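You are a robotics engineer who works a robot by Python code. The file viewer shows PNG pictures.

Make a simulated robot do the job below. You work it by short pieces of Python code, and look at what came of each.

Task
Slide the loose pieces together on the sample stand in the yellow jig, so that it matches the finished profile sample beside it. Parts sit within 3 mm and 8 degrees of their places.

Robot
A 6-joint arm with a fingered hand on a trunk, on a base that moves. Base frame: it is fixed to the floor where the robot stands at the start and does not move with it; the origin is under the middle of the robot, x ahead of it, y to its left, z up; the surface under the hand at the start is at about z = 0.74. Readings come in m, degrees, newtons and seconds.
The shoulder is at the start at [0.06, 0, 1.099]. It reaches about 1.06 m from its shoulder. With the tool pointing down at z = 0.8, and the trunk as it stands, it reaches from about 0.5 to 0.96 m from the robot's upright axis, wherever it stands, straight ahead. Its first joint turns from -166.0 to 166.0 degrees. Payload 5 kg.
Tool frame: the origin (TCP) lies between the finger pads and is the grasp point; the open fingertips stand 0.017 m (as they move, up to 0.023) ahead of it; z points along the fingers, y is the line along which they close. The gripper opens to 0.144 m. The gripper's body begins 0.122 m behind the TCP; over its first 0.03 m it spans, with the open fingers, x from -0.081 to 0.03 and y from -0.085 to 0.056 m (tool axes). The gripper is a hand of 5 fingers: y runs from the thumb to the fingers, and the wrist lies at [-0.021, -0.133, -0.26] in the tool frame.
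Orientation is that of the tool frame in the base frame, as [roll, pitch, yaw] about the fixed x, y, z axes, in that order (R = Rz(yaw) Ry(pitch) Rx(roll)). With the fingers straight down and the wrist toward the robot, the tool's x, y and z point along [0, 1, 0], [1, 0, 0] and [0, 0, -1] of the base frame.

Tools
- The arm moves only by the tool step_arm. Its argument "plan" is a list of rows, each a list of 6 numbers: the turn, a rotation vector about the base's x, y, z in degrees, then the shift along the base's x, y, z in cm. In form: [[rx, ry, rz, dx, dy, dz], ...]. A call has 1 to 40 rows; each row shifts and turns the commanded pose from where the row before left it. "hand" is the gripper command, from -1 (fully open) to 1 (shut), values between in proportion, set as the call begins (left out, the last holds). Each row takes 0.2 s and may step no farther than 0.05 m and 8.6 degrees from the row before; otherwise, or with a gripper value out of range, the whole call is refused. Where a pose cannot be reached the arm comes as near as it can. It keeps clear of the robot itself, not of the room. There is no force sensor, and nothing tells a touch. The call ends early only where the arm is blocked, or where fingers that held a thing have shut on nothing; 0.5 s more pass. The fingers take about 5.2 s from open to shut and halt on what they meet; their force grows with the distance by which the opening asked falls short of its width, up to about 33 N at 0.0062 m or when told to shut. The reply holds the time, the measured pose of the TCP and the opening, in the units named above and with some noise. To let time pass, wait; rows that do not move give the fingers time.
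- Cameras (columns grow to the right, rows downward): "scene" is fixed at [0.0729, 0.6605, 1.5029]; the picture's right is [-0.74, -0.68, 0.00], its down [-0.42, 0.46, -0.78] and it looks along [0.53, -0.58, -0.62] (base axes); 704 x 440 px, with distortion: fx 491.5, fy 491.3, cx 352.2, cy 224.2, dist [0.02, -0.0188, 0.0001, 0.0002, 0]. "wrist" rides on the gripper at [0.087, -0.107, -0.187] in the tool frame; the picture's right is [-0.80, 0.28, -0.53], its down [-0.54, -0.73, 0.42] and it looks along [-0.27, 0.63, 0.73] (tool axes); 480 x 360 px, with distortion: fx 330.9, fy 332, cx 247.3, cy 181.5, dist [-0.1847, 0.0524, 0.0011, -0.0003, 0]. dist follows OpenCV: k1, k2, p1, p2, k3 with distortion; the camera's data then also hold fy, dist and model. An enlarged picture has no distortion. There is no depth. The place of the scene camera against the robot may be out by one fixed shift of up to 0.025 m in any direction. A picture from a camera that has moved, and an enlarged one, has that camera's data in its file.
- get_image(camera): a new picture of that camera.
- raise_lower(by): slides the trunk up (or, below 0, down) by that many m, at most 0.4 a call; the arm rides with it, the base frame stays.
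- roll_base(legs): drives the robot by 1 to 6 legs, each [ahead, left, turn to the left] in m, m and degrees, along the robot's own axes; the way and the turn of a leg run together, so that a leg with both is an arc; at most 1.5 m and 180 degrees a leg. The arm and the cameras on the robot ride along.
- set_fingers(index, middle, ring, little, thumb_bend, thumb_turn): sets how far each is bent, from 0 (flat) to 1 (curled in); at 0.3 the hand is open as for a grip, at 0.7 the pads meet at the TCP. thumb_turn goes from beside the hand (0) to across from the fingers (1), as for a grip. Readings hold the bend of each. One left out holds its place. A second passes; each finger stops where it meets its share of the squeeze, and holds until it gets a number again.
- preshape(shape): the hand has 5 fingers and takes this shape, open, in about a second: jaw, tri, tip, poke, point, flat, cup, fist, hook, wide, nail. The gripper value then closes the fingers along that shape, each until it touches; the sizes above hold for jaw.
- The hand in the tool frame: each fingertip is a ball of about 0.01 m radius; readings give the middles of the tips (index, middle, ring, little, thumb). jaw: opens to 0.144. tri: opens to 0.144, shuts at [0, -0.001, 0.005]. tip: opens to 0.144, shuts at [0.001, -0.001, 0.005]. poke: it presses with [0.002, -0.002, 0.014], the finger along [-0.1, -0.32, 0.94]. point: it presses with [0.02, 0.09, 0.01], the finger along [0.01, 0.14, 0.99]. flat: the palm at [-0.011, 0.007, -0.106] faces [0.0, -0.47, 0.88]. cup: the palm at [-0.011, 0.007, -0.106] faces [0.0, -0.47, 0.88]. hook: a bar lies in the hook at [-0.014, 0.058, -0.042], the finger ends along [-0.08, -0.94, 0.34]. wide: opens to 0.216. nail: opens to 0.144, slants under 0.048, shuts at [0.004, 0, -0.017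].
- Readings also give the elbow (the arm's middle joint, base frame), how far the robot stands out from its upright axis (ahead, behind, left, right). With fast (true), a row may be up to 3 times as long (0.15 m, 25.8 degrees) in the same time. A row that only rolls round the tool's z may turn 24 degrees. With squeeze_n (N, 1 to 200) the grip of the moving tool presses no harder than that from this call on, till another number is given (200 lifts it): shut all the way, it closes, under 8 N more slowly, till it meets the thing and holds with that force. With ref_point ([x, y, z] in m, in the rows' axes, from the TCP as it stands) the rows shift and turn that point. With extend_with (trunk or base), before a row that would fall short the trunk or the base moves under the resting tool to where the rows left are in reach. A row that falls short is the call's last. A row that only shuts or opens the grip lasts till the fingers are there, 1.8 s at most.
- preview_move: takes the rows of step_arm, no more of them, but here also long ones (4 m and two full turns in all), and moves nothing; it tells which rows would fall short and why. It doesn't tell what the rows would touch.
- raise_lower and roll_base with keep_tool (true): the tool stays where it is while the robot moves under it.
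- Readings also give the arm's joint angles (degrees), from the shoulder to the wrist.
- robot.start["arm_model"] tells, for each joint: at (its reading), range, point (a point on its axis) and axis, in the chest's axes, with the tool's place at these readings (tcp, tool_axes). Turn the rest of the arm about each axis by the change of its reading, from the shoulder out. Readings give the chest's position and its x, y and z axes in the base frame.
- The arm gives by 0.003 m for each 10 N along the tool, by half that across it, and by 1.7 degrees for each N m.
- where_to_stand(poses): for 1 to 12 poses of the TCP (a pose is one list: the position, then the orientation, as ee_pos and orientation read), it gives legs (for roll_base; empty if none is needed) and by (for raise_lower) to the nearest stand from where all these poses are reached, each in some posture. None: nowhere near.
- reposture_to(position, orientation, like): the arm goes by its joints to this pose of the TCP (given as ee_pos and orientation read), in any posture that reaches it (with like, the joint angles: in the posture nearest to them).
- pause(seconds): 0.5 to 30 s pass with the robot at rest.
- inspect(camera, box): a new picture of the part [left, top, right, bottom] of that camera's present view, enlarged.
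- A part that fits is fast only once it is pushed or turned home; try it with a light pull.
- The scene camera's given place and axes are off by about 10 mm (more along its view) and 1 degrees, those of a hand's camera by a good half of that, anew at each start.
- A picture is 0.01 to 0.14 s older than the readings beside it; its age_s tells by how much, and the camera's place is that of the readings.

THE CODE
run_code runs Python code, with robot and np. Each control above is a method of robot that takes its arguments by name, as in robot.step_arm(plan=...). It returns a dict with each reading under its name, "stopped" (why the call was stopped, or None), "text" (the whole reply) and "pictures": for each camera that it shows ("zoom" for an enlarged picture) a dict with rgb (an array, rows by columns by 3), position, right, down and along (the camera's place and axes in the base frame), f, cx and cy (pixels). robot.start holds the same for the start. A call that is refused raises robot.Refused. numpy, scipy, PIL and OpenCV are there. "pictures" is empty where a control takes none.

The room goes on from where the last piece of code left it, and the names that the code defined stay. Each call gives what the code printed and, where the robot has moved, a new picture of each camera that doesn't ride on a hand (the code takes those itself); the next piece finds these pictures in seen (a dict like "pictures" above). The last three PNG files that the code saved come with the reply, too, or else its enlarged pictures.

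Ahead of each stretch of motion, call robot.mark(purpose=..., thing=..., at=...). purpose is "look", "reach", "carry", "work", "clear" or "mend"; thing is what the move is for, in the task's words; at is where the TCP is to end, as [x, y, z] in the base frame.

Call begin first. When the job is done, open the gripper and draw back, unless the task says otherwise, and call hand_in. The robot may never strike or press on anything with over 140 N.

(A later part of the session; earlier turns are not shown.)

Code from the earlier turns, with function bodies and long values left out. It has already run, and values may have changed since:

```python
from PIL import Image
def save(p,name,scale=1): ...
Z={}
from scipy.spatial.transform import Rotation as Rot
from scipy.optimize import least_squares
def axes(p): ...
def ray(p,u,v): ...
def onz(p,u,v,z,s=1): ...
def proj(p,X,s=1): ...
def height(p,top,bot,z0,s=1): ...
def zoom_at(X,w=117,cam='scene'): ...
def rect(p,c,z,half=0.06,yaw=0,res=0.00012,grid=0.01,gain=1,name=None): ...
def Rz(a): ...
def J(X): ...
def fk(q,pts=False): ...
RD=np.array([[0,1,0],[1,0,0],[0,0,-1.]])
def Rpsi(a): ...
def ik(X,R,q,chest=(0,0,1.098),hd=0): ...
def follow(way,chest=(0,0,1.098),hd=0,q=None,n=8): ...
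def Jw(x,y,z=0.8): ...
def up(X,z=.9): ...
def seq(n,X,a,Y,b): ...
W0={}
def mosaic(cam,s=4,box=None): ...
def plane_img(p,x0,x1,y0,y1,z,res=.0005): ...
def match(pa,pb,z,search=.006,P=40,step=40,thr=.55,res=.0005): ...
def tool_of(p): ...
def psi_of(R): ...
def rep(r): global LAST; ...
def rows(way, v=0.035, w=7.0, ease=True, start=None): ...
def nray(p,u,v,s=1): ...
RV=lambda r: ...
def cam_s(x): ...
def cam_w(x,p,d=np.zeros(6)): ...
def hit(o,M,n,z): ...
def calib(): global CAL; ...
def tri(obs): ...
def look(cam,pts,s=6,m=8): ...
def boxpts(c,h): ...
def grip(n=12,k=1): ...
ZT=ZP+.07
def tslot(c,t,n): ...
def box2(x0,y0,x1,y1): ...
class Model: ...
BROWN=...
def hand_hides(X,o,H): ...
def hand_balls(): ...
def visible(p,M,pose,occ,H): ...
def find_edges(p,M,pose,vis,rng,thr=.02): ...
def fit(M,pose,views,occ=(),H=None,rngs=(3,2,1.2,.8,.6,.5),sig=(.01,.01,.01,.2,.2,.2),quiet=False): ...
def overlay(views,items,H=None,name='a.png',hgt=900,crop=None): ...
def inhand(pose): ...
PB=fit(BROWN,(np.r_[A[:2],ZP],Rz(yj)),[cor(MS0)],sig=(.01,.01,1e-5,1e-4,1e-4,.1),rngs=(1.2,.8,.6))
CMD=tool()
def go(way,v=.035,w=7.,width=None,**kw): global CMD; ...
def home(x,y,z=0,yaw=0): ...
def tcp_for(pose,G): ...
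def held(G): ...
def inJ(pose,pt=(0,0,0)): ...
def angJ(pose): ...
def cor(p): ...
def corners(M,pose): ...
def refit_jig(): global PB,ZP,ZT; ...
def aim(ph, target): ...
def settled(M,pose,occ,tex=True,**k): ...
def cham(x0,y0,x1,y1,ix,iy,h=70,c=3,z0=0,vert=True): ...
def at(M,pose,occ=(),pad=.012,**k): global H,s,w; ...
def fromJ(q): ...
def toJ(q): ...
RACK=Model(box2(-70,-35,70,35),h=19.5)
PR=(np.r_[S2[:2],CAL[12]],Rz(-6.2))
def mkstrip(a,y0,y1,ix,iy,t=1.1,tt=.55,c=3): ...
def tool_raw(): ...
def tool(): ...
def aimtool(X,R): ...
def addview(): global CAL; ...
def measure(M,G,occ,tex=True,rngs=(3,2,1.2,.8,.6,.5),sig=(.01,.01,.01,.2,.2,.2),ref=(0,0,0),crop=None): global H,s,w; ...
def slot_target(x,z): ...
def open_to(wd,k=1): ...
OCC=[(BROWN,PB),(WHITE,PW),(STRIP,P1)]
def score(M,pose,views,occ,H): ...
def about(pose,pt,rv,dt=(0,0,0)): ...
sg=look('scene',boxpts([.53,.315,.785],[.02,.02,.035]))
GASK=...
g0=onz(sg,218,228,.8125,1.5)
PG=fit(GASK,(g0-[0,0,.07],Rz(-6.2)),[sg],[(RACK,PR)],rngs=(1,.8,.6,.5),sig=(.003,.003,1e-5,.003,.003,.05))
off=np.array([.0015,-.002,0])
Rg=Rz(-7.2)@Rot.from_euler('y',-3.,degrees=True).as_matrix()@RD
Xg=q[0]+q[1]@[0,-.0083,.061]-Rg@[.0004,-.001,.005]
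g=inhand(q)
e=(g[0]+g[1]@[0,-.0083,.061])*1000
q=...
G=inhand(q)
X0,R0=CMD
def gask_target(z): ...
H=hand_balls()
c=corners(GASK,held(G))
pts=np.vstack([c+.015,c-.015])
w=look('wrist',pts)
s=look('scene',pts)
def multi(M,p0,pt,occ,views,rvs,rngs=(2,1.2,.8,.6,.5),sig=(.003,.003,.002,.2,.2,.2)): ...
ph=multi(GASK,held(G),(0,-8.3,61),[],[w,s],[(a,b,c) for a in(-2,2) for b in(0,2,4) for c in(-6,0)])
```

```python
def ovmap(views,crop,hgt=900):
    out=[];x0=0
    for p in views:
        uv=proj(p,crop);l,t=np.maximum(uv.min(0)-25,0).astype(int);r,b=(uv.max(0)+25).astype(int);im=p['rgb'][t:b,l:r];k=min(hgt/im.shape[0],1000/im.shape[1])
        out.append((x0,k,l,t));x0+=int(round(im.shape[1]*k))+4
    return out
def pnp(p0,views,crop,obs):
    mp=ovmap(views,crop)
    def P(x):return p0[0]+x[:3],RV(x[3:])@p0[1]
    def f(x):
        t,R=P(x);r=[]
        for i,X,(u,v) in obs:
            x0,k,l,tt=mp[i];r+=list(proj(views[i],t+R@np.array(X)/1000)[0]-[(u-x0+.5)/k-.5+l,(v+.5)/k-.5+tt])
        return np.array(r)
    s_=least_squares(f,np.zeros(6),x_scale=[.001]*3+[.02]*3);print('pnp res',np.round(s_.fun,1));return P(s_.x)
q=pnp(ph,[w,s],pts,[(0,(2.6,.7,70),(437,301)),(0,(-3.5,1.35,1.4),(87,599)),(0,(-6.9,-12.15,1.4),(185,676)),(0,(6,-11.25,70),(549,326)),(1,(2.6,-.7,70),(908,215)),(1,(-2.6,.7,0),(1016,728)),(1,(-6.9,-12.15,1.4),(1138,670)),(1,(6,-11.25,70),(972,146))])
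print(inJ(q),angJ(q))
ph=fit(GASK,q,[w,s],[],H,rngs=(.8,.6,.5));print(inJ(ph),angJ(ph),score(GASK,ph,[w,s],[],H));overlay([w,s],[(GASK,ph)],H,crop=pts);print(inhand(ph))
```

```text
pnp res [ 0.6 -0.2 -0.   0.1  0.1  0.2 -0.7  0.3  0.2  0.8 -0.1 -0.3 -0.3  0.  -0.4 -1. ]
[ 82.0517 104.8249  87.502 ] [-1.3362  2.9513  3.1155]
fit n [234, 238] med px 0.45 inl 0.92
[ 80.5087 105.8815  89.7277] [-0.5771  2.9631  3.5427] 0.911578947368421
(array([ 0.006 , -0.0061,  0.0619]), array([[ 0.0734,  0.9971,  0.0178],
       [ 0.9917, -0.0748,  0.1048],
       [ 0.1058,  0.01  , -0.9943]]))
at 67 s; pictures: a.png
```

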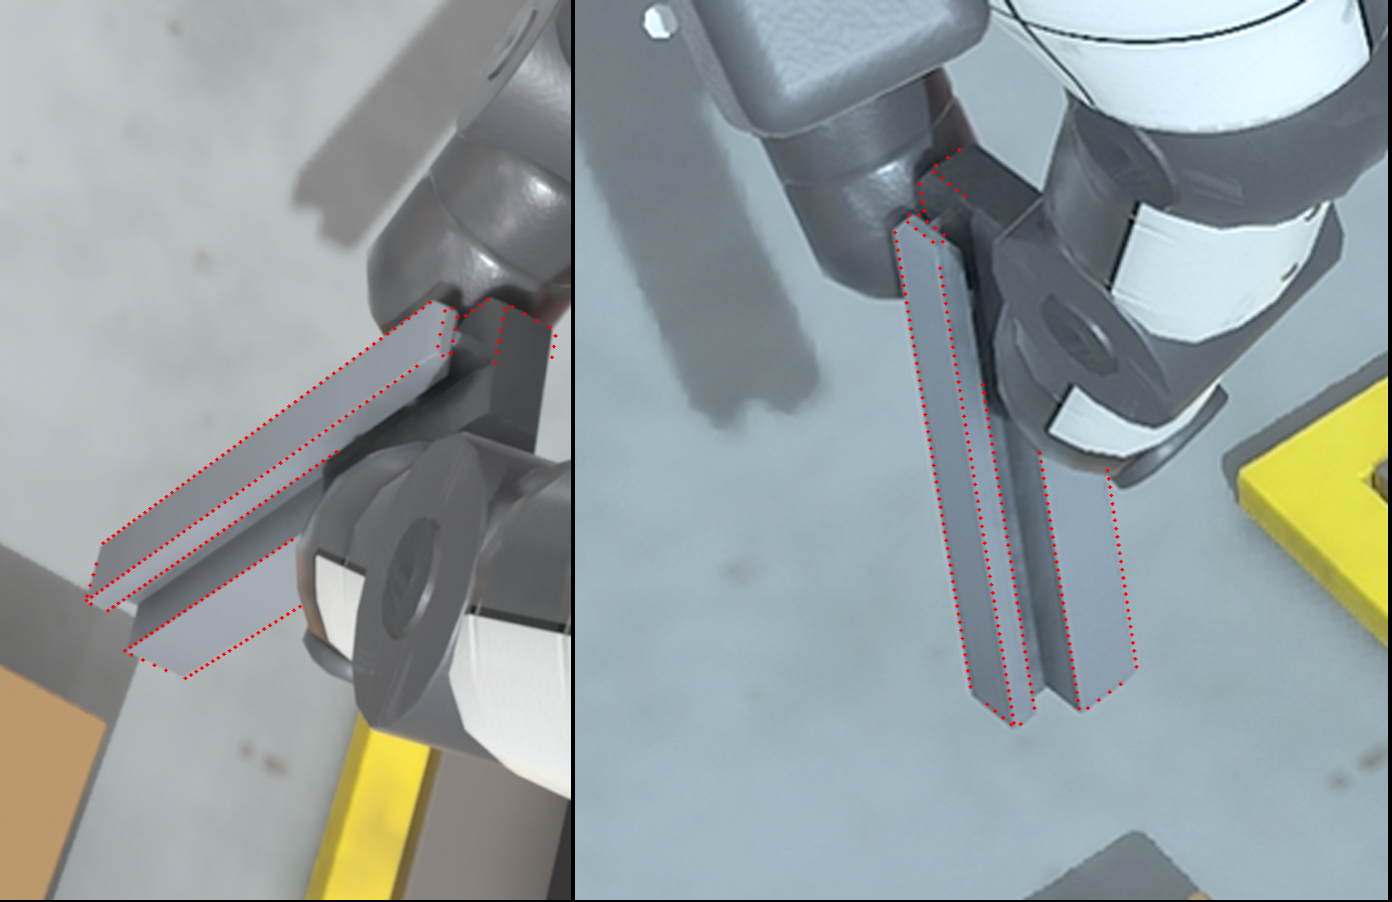

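```python
o=np.array(w['position']);zt_=PB[0][2]+.0862;q=(o+(q[0]-o)*(zt_-o[2])/(q[0][2]-o[2]),q[1]);G=inhand(q);print(G)
Xh,Rh=aim(q,gask_target(79))
go([(up(Xh,.901),Rh),(Xh,None)],v=.025)
ph=measure(GASK,G,OCC,rngs=(1.2,.8,.6,.5));print(inhand(ph),score(GASK,ph,[w,s],OCC,H))
```

```text
(array([ 0.0045, -0.0041,  0.0655]), array([[ 0.0656,  0.9974,  0.0309],
       [ 0.9922, -0.0685,  0.1041],
       [ 0.1059,  0.0238, -0.9941]]))
t 68.4 stop None ee [0.5014, 0.2011, 0.8906] [173.9, -1.4, 80.1] cam-tcp [0.5013 0.2002 0.8906] psi -10.08 z [ 0.1108  0.0043 -0.9938] w 0.0116 
 bend [0.66, 1.0, 1.0, 1.0, 0.69, 1.0] tips [[1.2, 15.9, 4.6], [-11.8, -2.9, -82.8], [-35.1, -5.9, -93.0], [-52.1, -7.6, -99.7], [-5.0, -14.1, 3.4]] q [-45.9, -10.6, 0.0, 134.8, -68.6, 49.2, 82.0]
 err mm [-1.1031  1.5349 -0.6736] deg [-0.2329  0.1341 -0.0724]
matches 236 inliers 212 rms mm 0.23 mean shift [  0.4016 -11.9869]
view corr [ 0.4042 -0.1019  0.6617  0.8821  0.4985 -0.5462]
fit n [230, 253] med px 0.36 inl 0.88
brown check [-0.1721  0.0233  0.0053]
brown check [-0.0729  0.0244  0.0014]
part [69.0577 -6.3171 76.0916] [ 0.8637 -1.3551  7.4127]
(array([ 0.0039, -0.0036,  0.0679]), array([[ 0.1925,  0.9813,  0.0064],
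       [ 0.9775, -0.1923,  0.0864],
       [ 0.086 , -0.0103, -0.9962]])) 0.7893738140417458
at 68 s; pictures: scene, a.png
```

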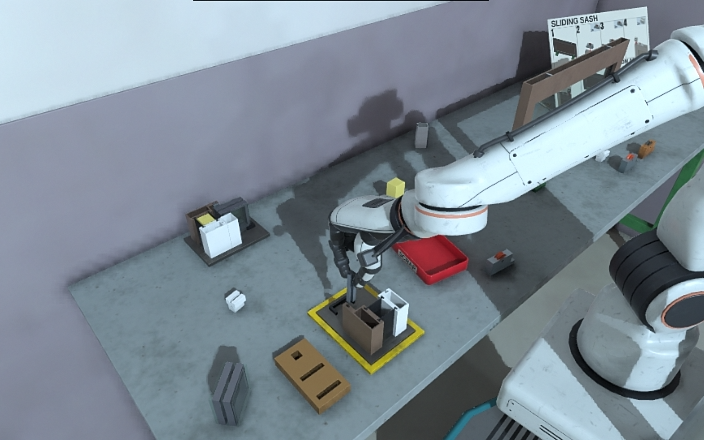

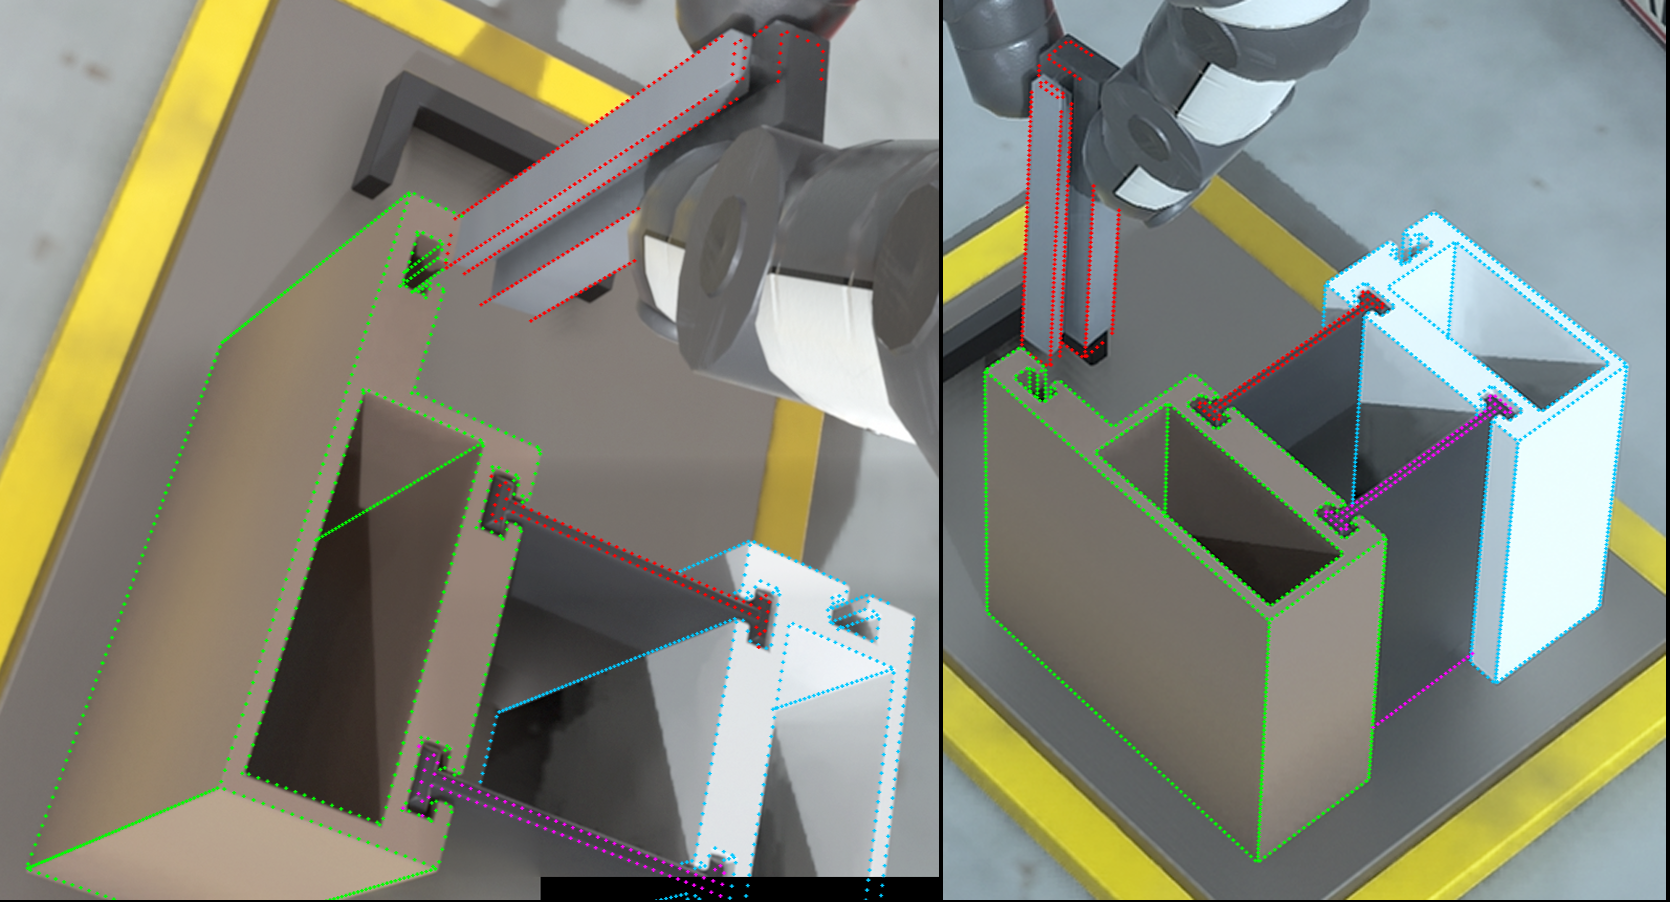

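```python
c=corners(GASK,ph);crop=np.vstack([c+.006,c-.008])
C=[]
for dz in(0,1.5,3):
    for rv in[(0,0,0),(-1,1,0),(-1,1.5,-3),(0,0,3)]:
        q=fit(GASK,about(ph,(0,0,70),rv,(0,0,dz)),[w,s],OCC,H,rngs=(1.2,.8,.6,.5),quiet=True);C.append((score(GASK,q,[w,s],OCC,H),q))
C.sort(key=lambda c:-c[0])
for sc,q in C[:6]:print('%.2f'%sc,inJ(q),angJ(q))
ph=C[0][1];print(inhand(ph));overlay([w,s],[(GASK,ph),(BROWN,PB)],H,crop=crop)
```

```text
0.88 [69.3755 -6.6687 78.4822] [ 0.1622 -2.1126  7.5435]
0.87 [69.3743 -6.6683 78.4877] [ 0.1602 -2.1152  7.5316]
0.87 [69.3809 -6.67   78.4814] [ 0.165  -2.1167  7.4882]
0.87 [69.3778 -6.671  78.4708] [ 0.1666 -2.1091  7.5115]
0.87 [69.386  -6.6776 78.4755] [ 0.1502 -2.1239  7.5523]
0.87 [69.3883 -6.6765 78.473 ] [ 0.1609 -2.1186  7.523 ]
(array([ 0.0036, -0.003 ,  0.0655]), array([[ 0.1951,  0.9806,  0.0168],
       [ 0.978 , -0.1958,  0.0718],
       [ 0.0737,  0.0024, -0.9973]]))
at 68 s; pictures: a.png
```

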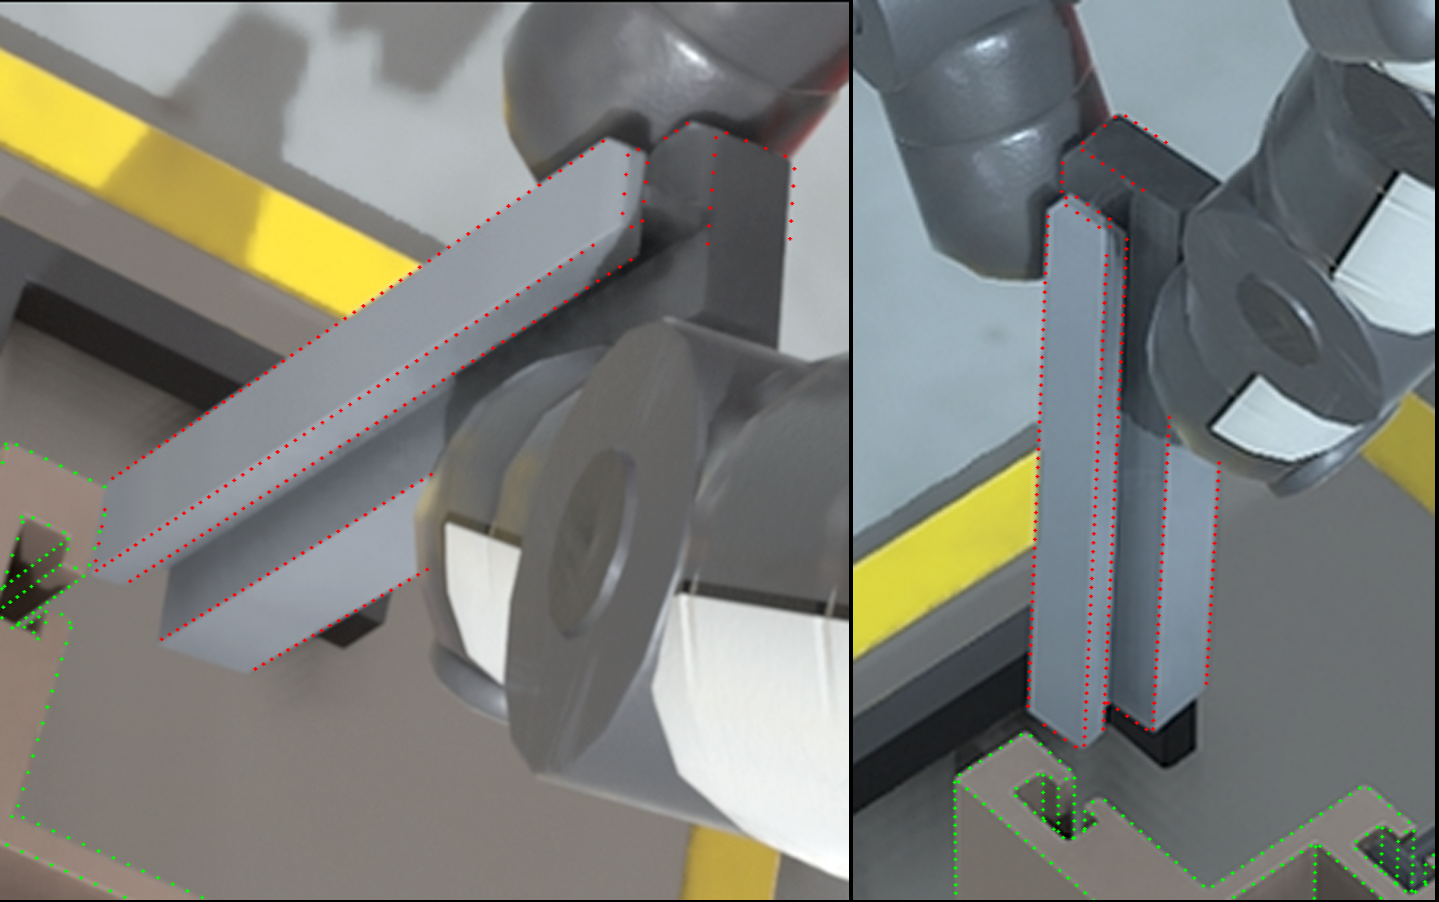

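```python
def refine(M,ph,occ,pt=(0,0,70)):
    C=[]
    for dz in(-1.2,0,1.2):
        for rv in[(0,0,0),(-.7,.7,0),(.7,-.7,0)]:
            q=fit(M,about(ph,pt,rv,(0,0,dz)),[w,s],occ,H,rngs=(1.,.7,.5),quiet=True);C.append((score(M,q,[w,s],occ,H),q))
    C.sort(key=lambda c:-c[0])
    for sc,q in C[:3]:print('%.2f'%sc,inJ(q),angJ(q))
    q=C[0][1];c=corners(M,q);overlay([w,s],[(M,q)]+list(occ),H,crop=np.vstack([c+.006,c-.008]));print(inhand(q)[0]);return q
G=inhand(ph)
go([aim(ph,gask_target(76.5)),aim(ph,gask_target(72.6))],v=.004,w=4)
ph=measure(GASK,G,OCC,rngs=(1.2,.8,.6,.5));ph=refine(GASK,ph,OCC)
```

```text
t 69.6 stop None ee [0.5029, 0.2033, 0.8846] [176.0, -1.1, 72.5] cam-tcp [0.503  0.2038 0.8853] psi -17.46 z [ 0.0741 -0.0041 -0.9972] w 0.0116 
 bend [0.66, 1.0, 1.0, 1.0, 0.69, 1.0] tips [[1.2, 15.9, 4.6], [-11.8, -2.9, -82.8], [-35.1, -5.9, -93.0], [-52.1, -7.6, -99.7], [-5.0, -14.1, 3.4]] q [-47.1, -6.5, 0.0, 130.9, -67.0, 55.9, 84.0]
 err mm [-0.7867  2.8441 -0.2998] deg [-0.0844  0.1457  0.0718]
matches 262 inliers 244 rms mm 0.23 mean shift [ 2.943  -8.0348]
view corr [-0.3479 -0.2617 -0.4719  1.6074  1.1079 -2.3541]
fit n [252, 248] med px 0.45 inl 0.91
brown check [-0.2045  0.0046  0.0024]
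brown check [-0.0803  0.0282  0.0013]
part [66.934  -2.3349 74.0742] [ 0.137  -0.1676 -0.2647]
0.90 [66.9127 -2.3157 74.1147] [ 0.1322 -0.1723 -0.2861]
0.90 [66.9118 -2.3164 74.0785] [ 0.1543 -0.1479 -0.2199]
0.90 [66.9287 -2.3306 74.0912] [ 0.1375 -0.1672 -0.2914]
[ 0.0047 -0.0042  0.0632]
at 70 s; pictures: scene, a.png
```

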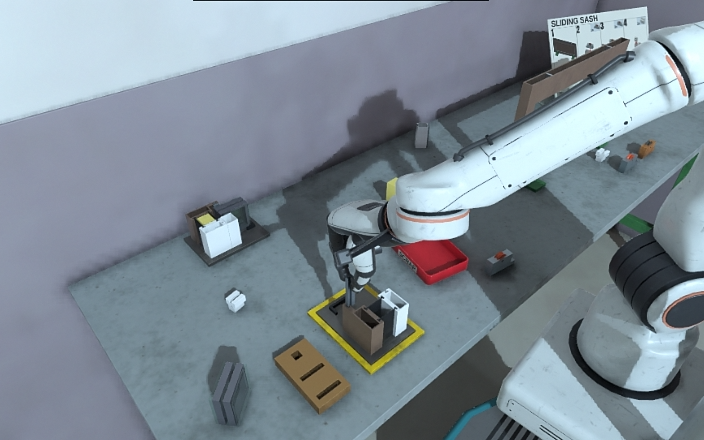

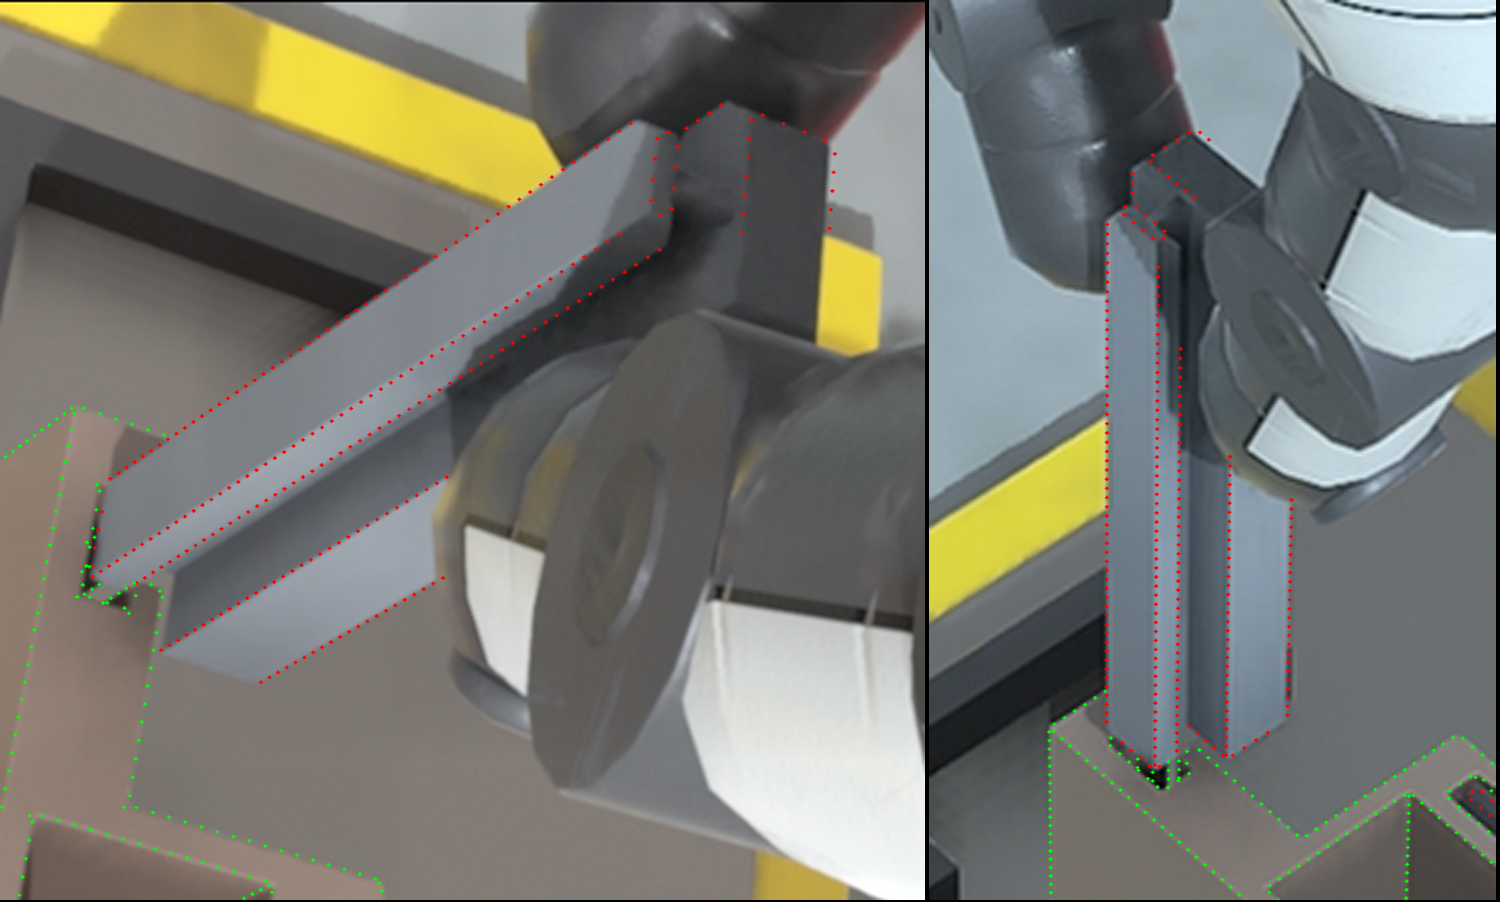

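```python
yJ=np.degrees(np.arctan2(PB[1][1,0],PB[1][0,0]))
a=rect(w,home(68.7,-4.9)[0],ZT,.012,yJ,.000033,.001,gain=1.2);b=rect(s,home(68.7,-4.9)[0],ZT,.012,yJ,.000033,.001,gain=1.2)
Image.fromarray(np.hstack([a,b])).save('a.png')
def slide(ph,tz):
    o=np.array(w['position']);X,R=tool();oz=(R.T@(o-X))[2];k=(tz-oz)/(inhand(ph)[0][2]-oz);return (o+(ph[0]-o)*k,ph[1])
for tz in(.0632,.0645,.0655):print(inJ(slide(ph,tz)))
print('shadow of leg tip',PB[1].T@(onz(cor(Z['jig']),200,102,CAL[12])-PB[0])*1000)
```

```text
[66.9133 -2.3162 74.1135]
[67.4733 -2.8463 72.8481]
[67.9041 -3.254  71.8747]
shadow of leg tip [180.7785 -36.9623  -8.6949]
at 70 s; pictures: a.png
```

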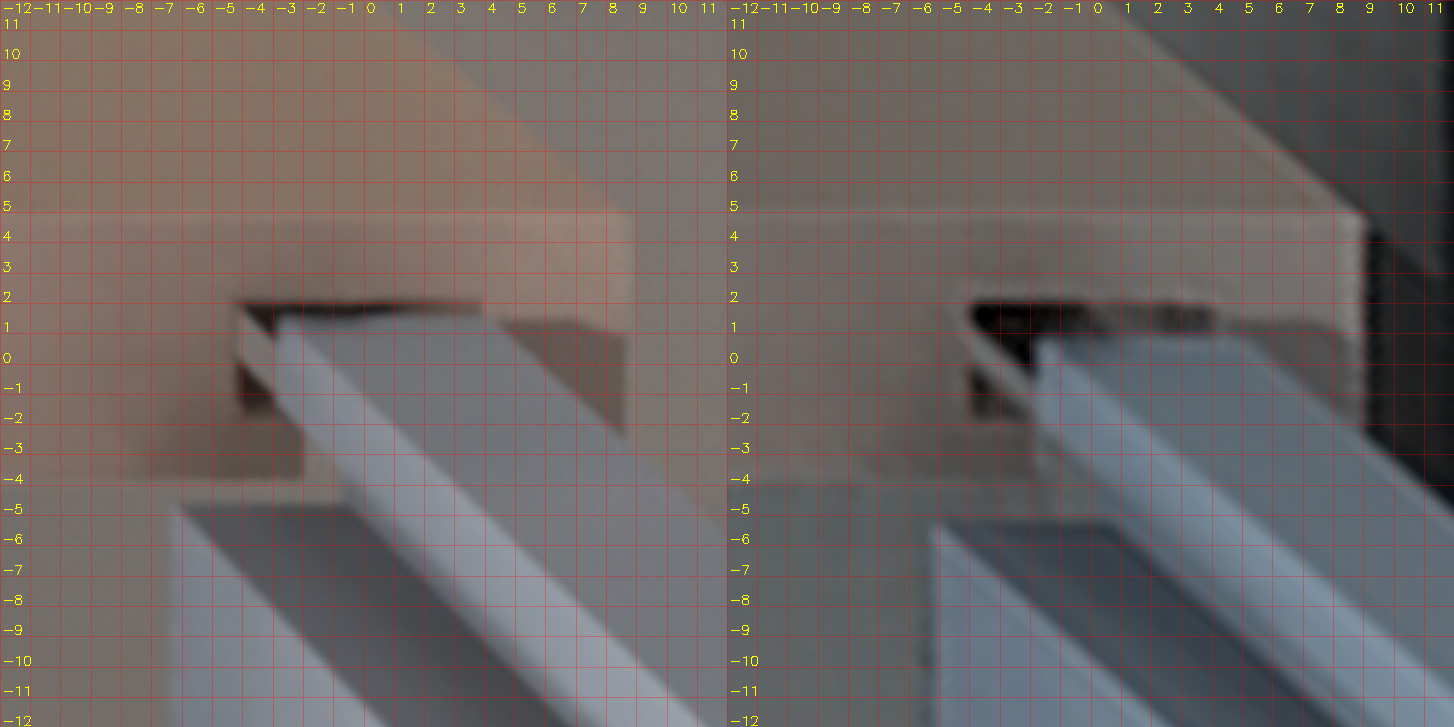

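```python
ph=slide(ph,.0655);G=inhand(ph)
go([aim(ph,home(68.5,-4.6,71.5))],v=.002)
ph=measure(GASK,G,OCC,rngs=(1.,.8,.6,.5),sig=(.002,.002,.0002,.03,.03,.1));ph=slide(ph,.0655);print(inJ(ph),angJ(ph))
a=rect(w,home(68.7,-4.9)[0],ZT,.012,yJ,.000033,.001,gain=1.2);b=rect(s,home(68.7,-4.9)[0],ZT,.012,yJ,.000033,.001,gain=1.2)
Image.fromarray(np.hstack([a,b])).save('a.png')
```

```text
t 70.2 stop None ee [0.5035, 0.2027, 0.8839] [176.2, -0.6, 72.5] cam-tcp [0.504  0.2019 0.8833] psi -17.58 z [ 0.0674 -0.0092 -0.9977] w 0.0126 
 bend [0.66, 1.0, 1.0, 1.0, 0.68, 1.0] tips [[1.2, 15.9, 4.6], [-11.8, -2.9, -82.8], [-35.1, -5.9, -93.0], [-52.1, -7.6, -99.7], [-3.9, -14.1, 3.3]] q [-46.9, -6.2, 0.0, 130.7, -66.7, 56.1, 83.2]
 err mm [-0.4914  2.2126 -1.8704] deg [-0.2518  0.3426 -0.3696]
matches 260 inliers 251 rms mm 0.23 mean shift [ 1.0998 -7.5623]
view corr [-0.7227  0.1017  0.4886  1.8088 -1.3867  0.3973]
fit n [238, 243] med px 0.47 inl 0.93
brown check [-0.3401  0.073   0.0006]
brown check [-0.0845  0.0328  0.0013]
part [66.8167 -3.5727 73.4275] [ 0.0057  0.8529 -2.0137]
[67.9468 -4.665  70.8422] [ 0.0057  0.8529 -2.0137]
at 70 s; pictures: scene, a.png
```

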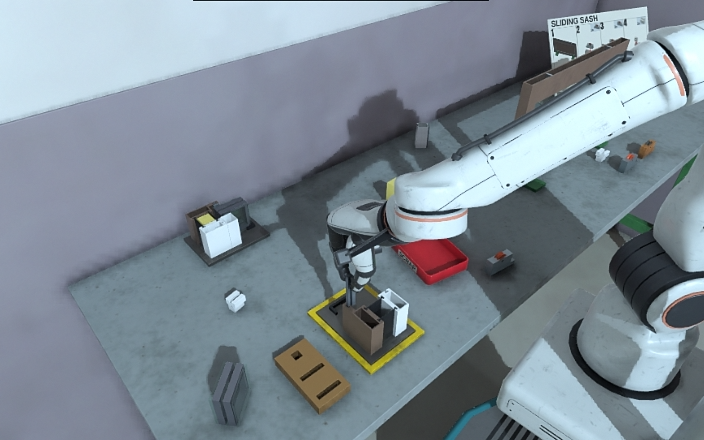

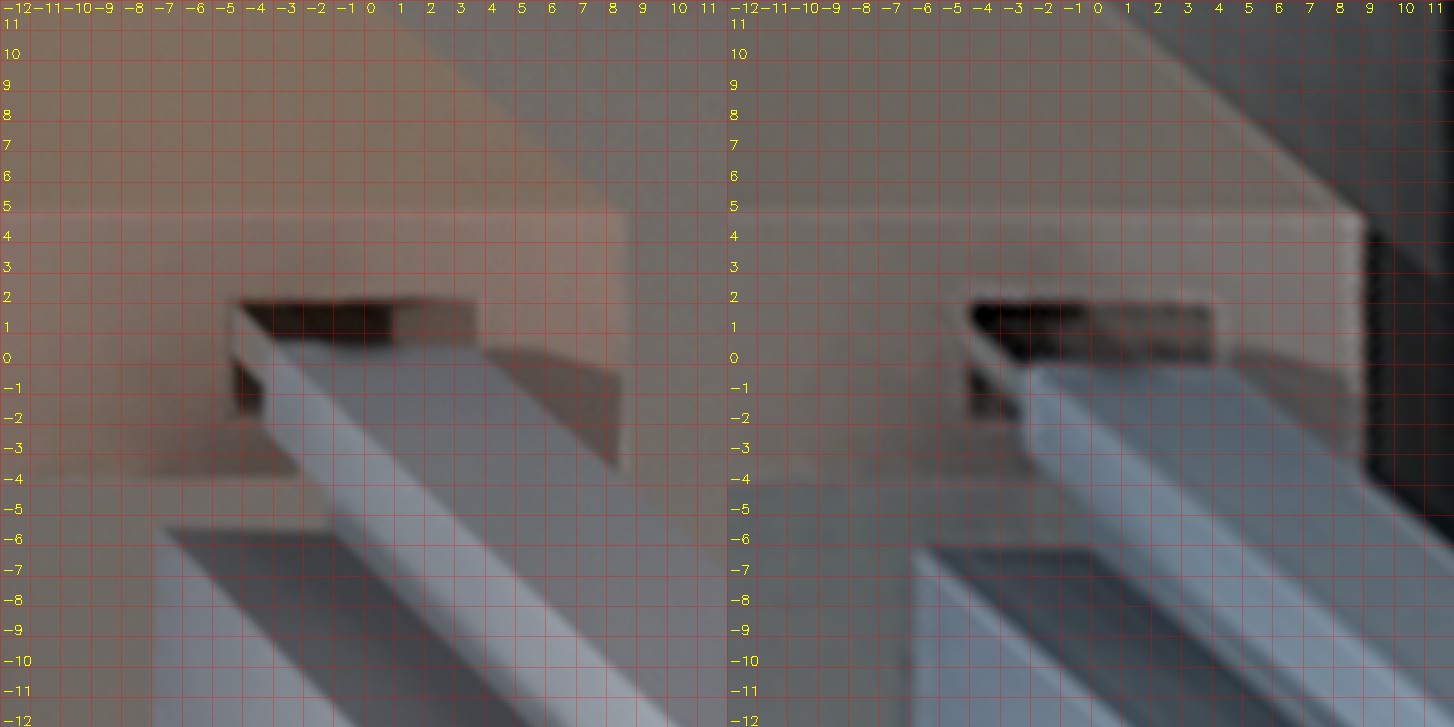

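```python
G=inhand(ph)
robot.mark(purpose='work',thing='grey gasket',at=list(aim(ph,gask_target(21))[0]))
t1=(home(68.3,-4.8,68)[0],ph[1])
go([aim(ph,t1),aim(ph,home(68.4,-4.85,60,-.5))],v=.003)
ph=measure(GASK,G,OCC,rngs=(1.5,1.,.8,.6,.5),sig=(.002,.002,.00002,.03,.03,.1));print(inhand(ph)[0])
c=corners(GASK,ph);overlay([w,s],[(GASK,ph)]+OCC,H,crop=np.vstack([c+.008,c-.012]))
```

```text
t 71.6 stop None ee [0.504, 0.2031, 0.874] [175.3, -1.2, 74.5] cam-tcp [0.5036 0.2031 0.8742] psi -15.81 z [ 0.0845 -0.0034 -0.9964] w 0.0126 
 bend [0.66, 1.0, 1.0, 1.0, 0.68, 1.0] tips [[1.2, 15.9, 4.6], [-11.8, -2.9, -82.8], [-35.1, -5.9, -93.0], [-52.1, -7.6, -99.7], [-3.9, -14.1, 3.3]] q [-46.9, -6.1, 0.0, 132.6, -69.0, 53.1, 86.4]
 err mm [-0.4879  3.5928 -0.1429] deg [ 0.0391  0.2187 -0.0736]
matches 237 inliers 230 rms mm 0.23 mean shift [ 1.6951 -8.0101]
view corr [-0.1946 -0.4862 -0.4287 -1.7182 -0.5935  0.0805]
fit n [214, 216] med px 0.46 inl 0.91
brown check [-0.2292  0.0833 -0.0001]
brown check [-0.1234  0.0613  0.0009]
part [68.1968 -3.9101 60.8466] [0.3299 0.9371 0.5961]
[ 0.0041 -0.0044  0.0654]
at 72 s; pictures: scene, a.png
```

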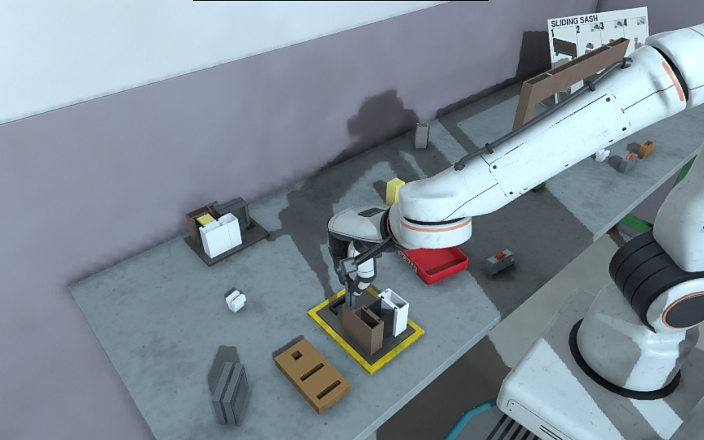

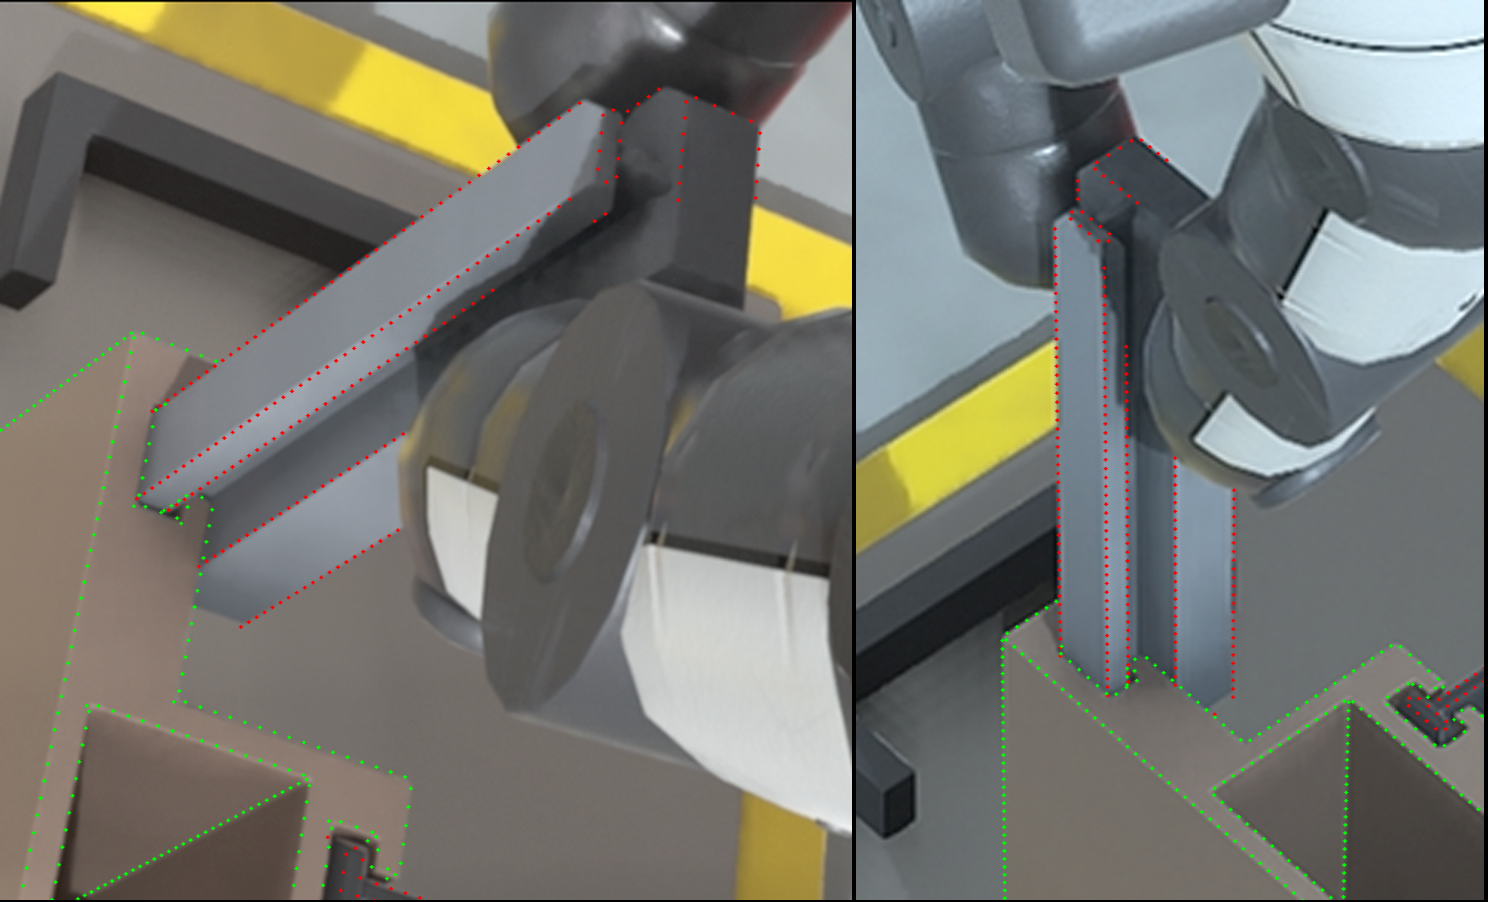

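```python
G=inhand(ph)
r=go([aim(ph,home(68.5,-4.7,22.5))],v=.007)
assert r['stopped'] is None and tool()[0][2]-CMD[0][2]<.003
robot.mark(purpose='clear',thing='grey gasket',at=list(CMD[0]))
open_to(.028)
P3=gask_target(0)
settled(GASK,P3,OCC,rngs=(1,.8,.6,.5),sig=(.001,.001,.0001,.005,.005,.05))
OCC.append((GASK,P3))
sf=look('scene',boxpts([.70,-.175,.775],[.04,.04,.04]));print(height(cor(Z['right']),(443,460),(436,598),CAL[12],1.5))
a=rect(sf,[.70,-.175],CAL[12]+.07,.03,0,.00008,.005);b=rect(cor(W0['foam']),[.70,-.175],CAL[12]+.07,.03,0,.00008,.005)
Image.fromarray(np.hstack([a,b])).save('b.png')
```

```text
t 73.4 stop None ee [0.503, 0.2016, 0.838] [174.7, -1.0, 73.5] cam-tcp [0.5013 0.2023 0.8371] psi -16.69 z [ 0.0963 -0.0098 -0.9953] w 0.0128 
 bend [0.66, 1.0, 1.0, 1.0, 0.68, 1.0] tips [[1.2, 15.9, 4.6], [-11.8, -2.9, -82.8], [-35.1, -5.9, -93.0], [-52.1, -7.6, -99.7], [-4.2, -13.0, 2.4]] q [-47.6, -2.1, 0.0, 134.8, -74.1, 50.6, 96.1]
 err mm [-1.8889  3.1279  1.1134] deg [ 0.1941  0.4279 -0.3724]
t 74.9 stop None ee [0.5032, 0.2014, 0.8355] [174.7, -0.9, 73.6] cam-tcp [0.5014 0.2014 0.8375] psi -16.45 z [ 0.0949 -0.0095 -0.9954] w 0.029 
 bend [0.61, 0.95, 0.97, 0.97, 0.62, 1.0] tips [[-0.5, 24.8, 6.0], [-12.5, -4.5, -70.0], [-34.6, -8.8, -82.3], [-51.8, -11.4, -89.6], [-1.8, -25.5, 3.9]] q [-47.6, -2.0, 0.0, 135.0, -74.3, 50.5, 96.2]
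matches 215 inliers 208 rms mm 0.23 mean shift [ 0.4077 -8.3254]
view corr [ 1.0704 -0.2437 -1.0463 -1.6626 -0.3588 -2.1944]
fit n [28, 29] med px 0.36 inl 0.91
brown check [-0.2479 -0.0168  0.0052]
brown check [-0.106   0.0499  0.0012]
part [69.0178 -5.9008 -1.0518] [-0.0806 -0.0651  0.345 ]
(array([ 0.6847, -0.1607,  0.7387]), array([ 0.6859, -0.1599,  0.8084]))
at 75 s; pictures: scene, a.png, b.png
```

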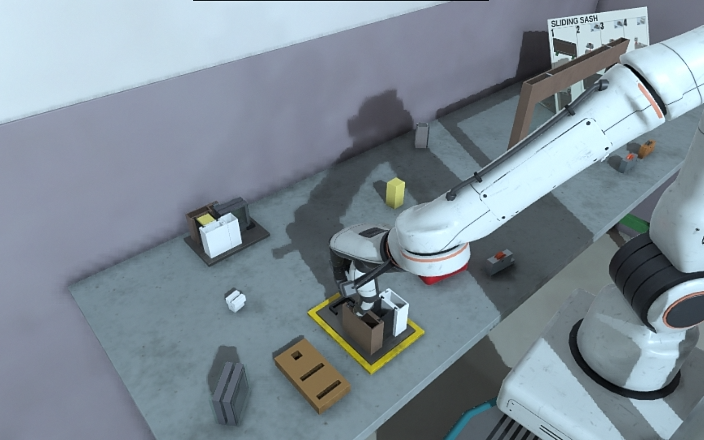

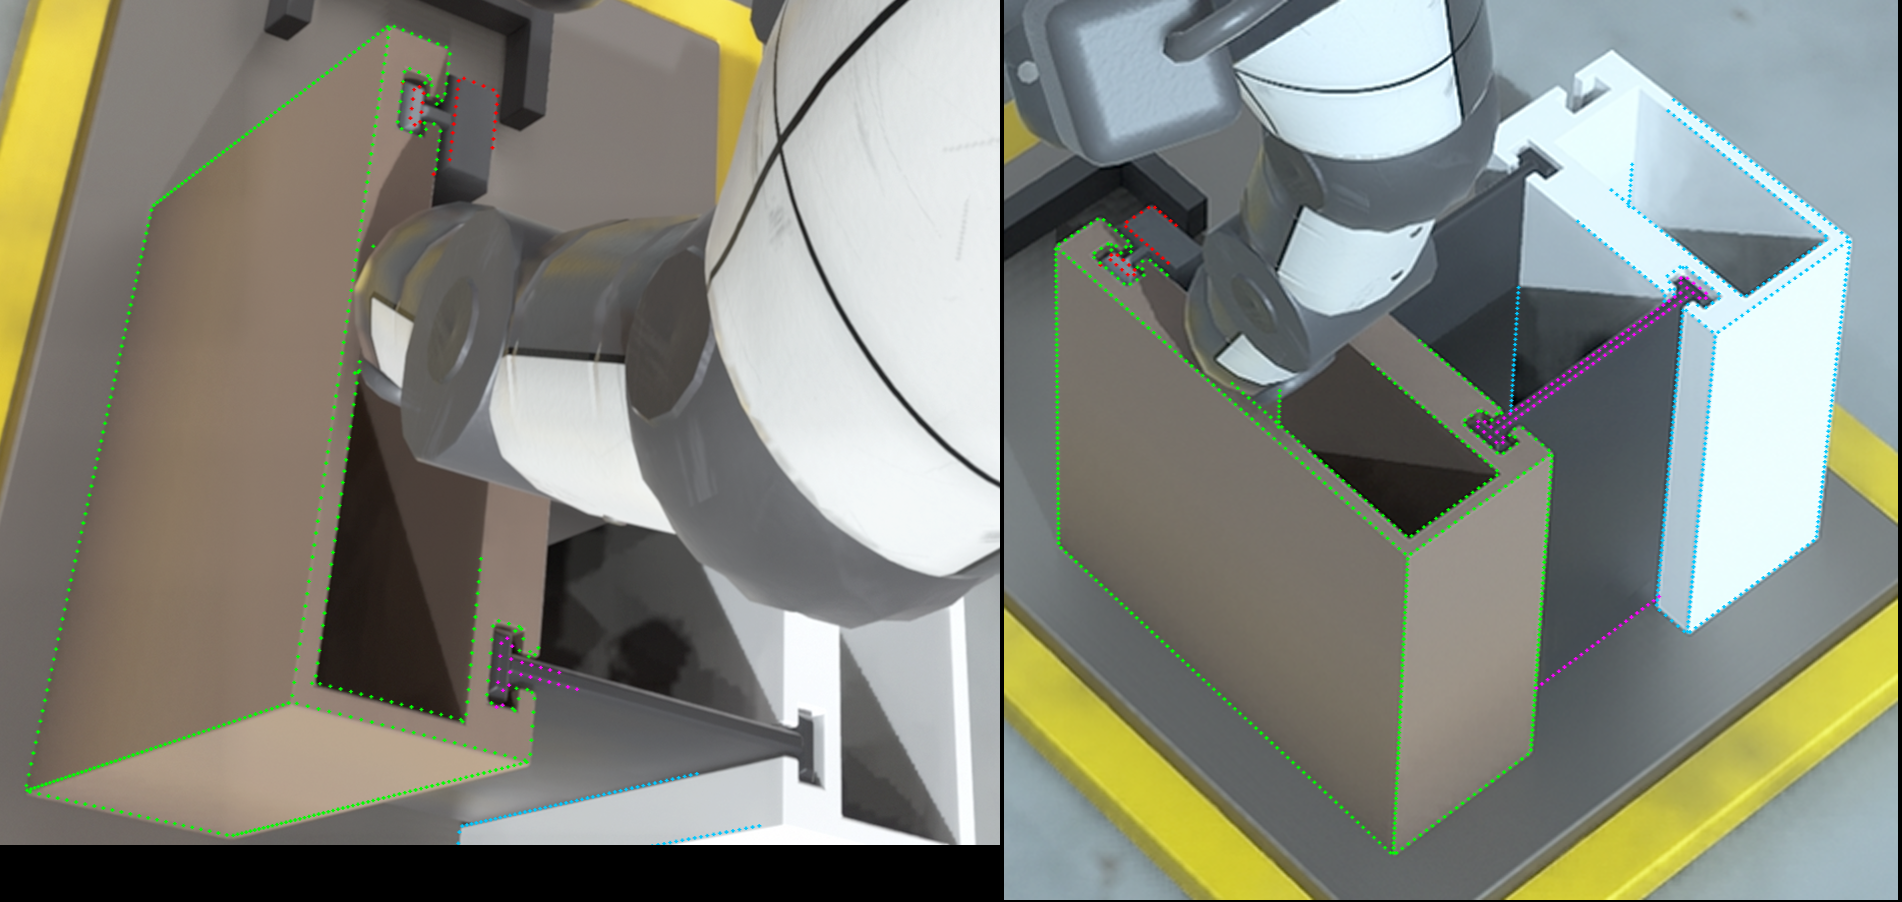

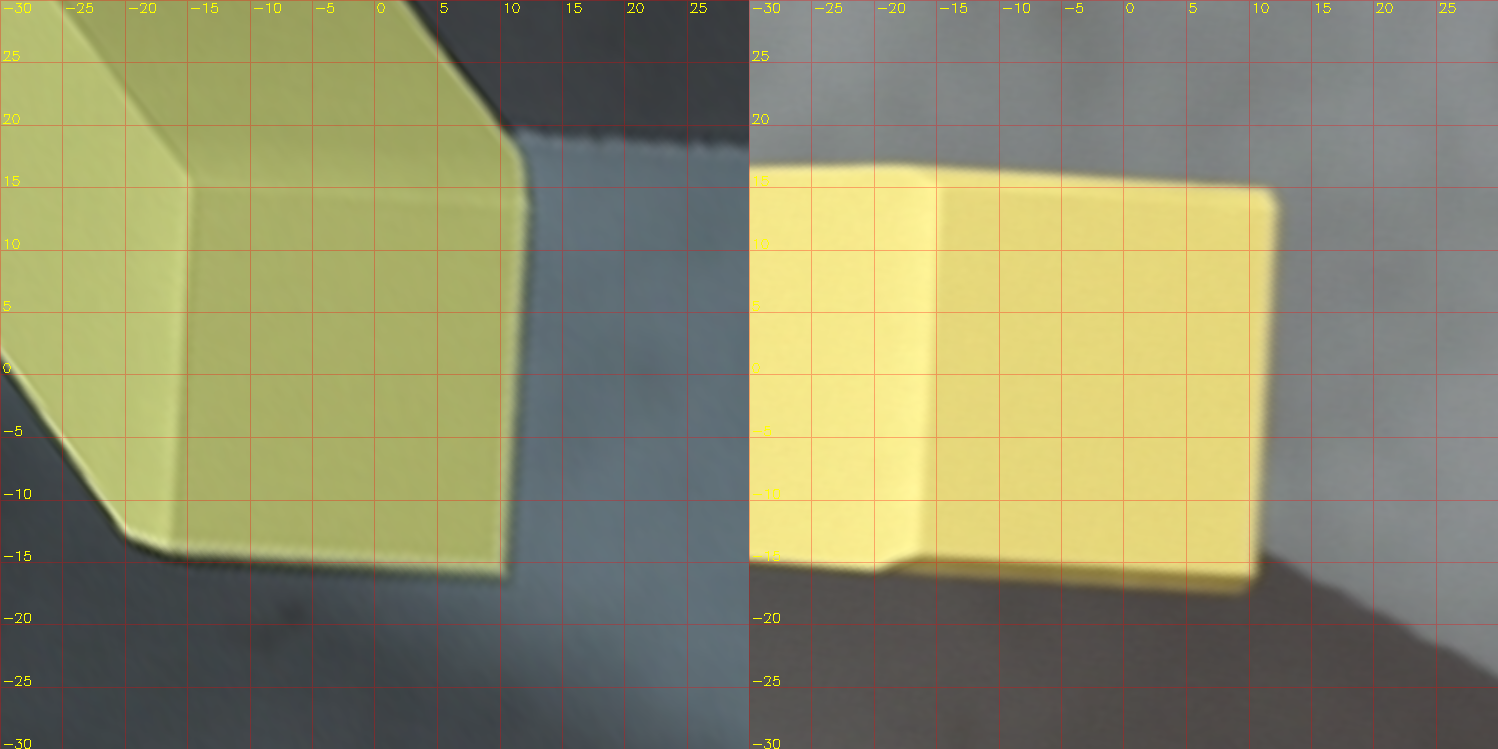

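```python
FOAM=Model(box2(-15,-16.35,15,16.35),edges=cham(-15,-16.35,15,16.35,1.5,1.5,c=2.3));FOAM.z0=2.0;FOAM.h=70
PF=fit(FOAM,(np.array([.70-.0021,-.175-.0003,CAL[12]]),Rz(-3.2)),[sf,cor(W0['foam'])],rngs=(1,.8,.6),sig=(.003,.003,1e-5,1e-4,1e-4,.05));print(PF[0],Rot.from_matrix(PF[1]).as_euler('xyz',True))
Rg=Rz(-5.5)@Rot.from_euler('y',-2.5,degrees=True).as_matrix()@RD
Xg=PF[0]+[0,0,.061]-Rg@[.0004,-.001,.005];X0,R0=CMD
robot.mark(purpose='reach',thing='yellow foam core',at=list(Xg))
go([(X0+[.015,-.02,.022],None),(up(Xg,.86),Rg),(up(Xg,.836),None)],v=.04,width=.048)
addview()
q=at(FOAM,PF,rngs=(1.2,.8,.6,.5),sig=(.003,.003,.00001,.001,.001,.02))
```

```text
fit n [288, 219] med px 0.20 inl 0.98
[ 0.6979 -0.1755  0.7387] [ 0.0004  0.0003 -3.6926]
t 78.9 stop None ee [0.6995, -0.1739, 0.8355] [177.9, 0.0, 84.3] cam-tcp [ 0.6987 -0.174   0.8352] psi -5.66 z [ 0.0361 -0.0044 -0.9993] w 0.0488 
 bend [0.56, 0.93, 0.95, 0.96, 0.56, 1.0] tips [[0.7, 33.7, 5.8], [-11.9, -5.2, -66.8], [-34.9, -9.5, -79.5], [-52.3, -12.0, -88.0], [0.1, -36.0, 3.8]] q [17.4, 13.8, 0.0, 114.2, 24.5, 17.7, -41.7]
 err mm [ 0.0351  1.964  -0.7833] deg [-0.0042  0.4213 -0.1635]
matches 169 inliers 157 rms mm 0.25 mean shift [-3.0227  2.5086]
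view corr [-0.1769 -0.4651  0.3953  0.6536 -0.7229 -0.8781]
fit n [192, 282] med px 0.29 inl 0.99
[ 0.698  -0.1756  0.7387] [ 0.0321 -0.0147 -3.9097] top in tool [-1.2022 -1.4598 26.8424]
at 79 s; pictures: scene, a.png
```

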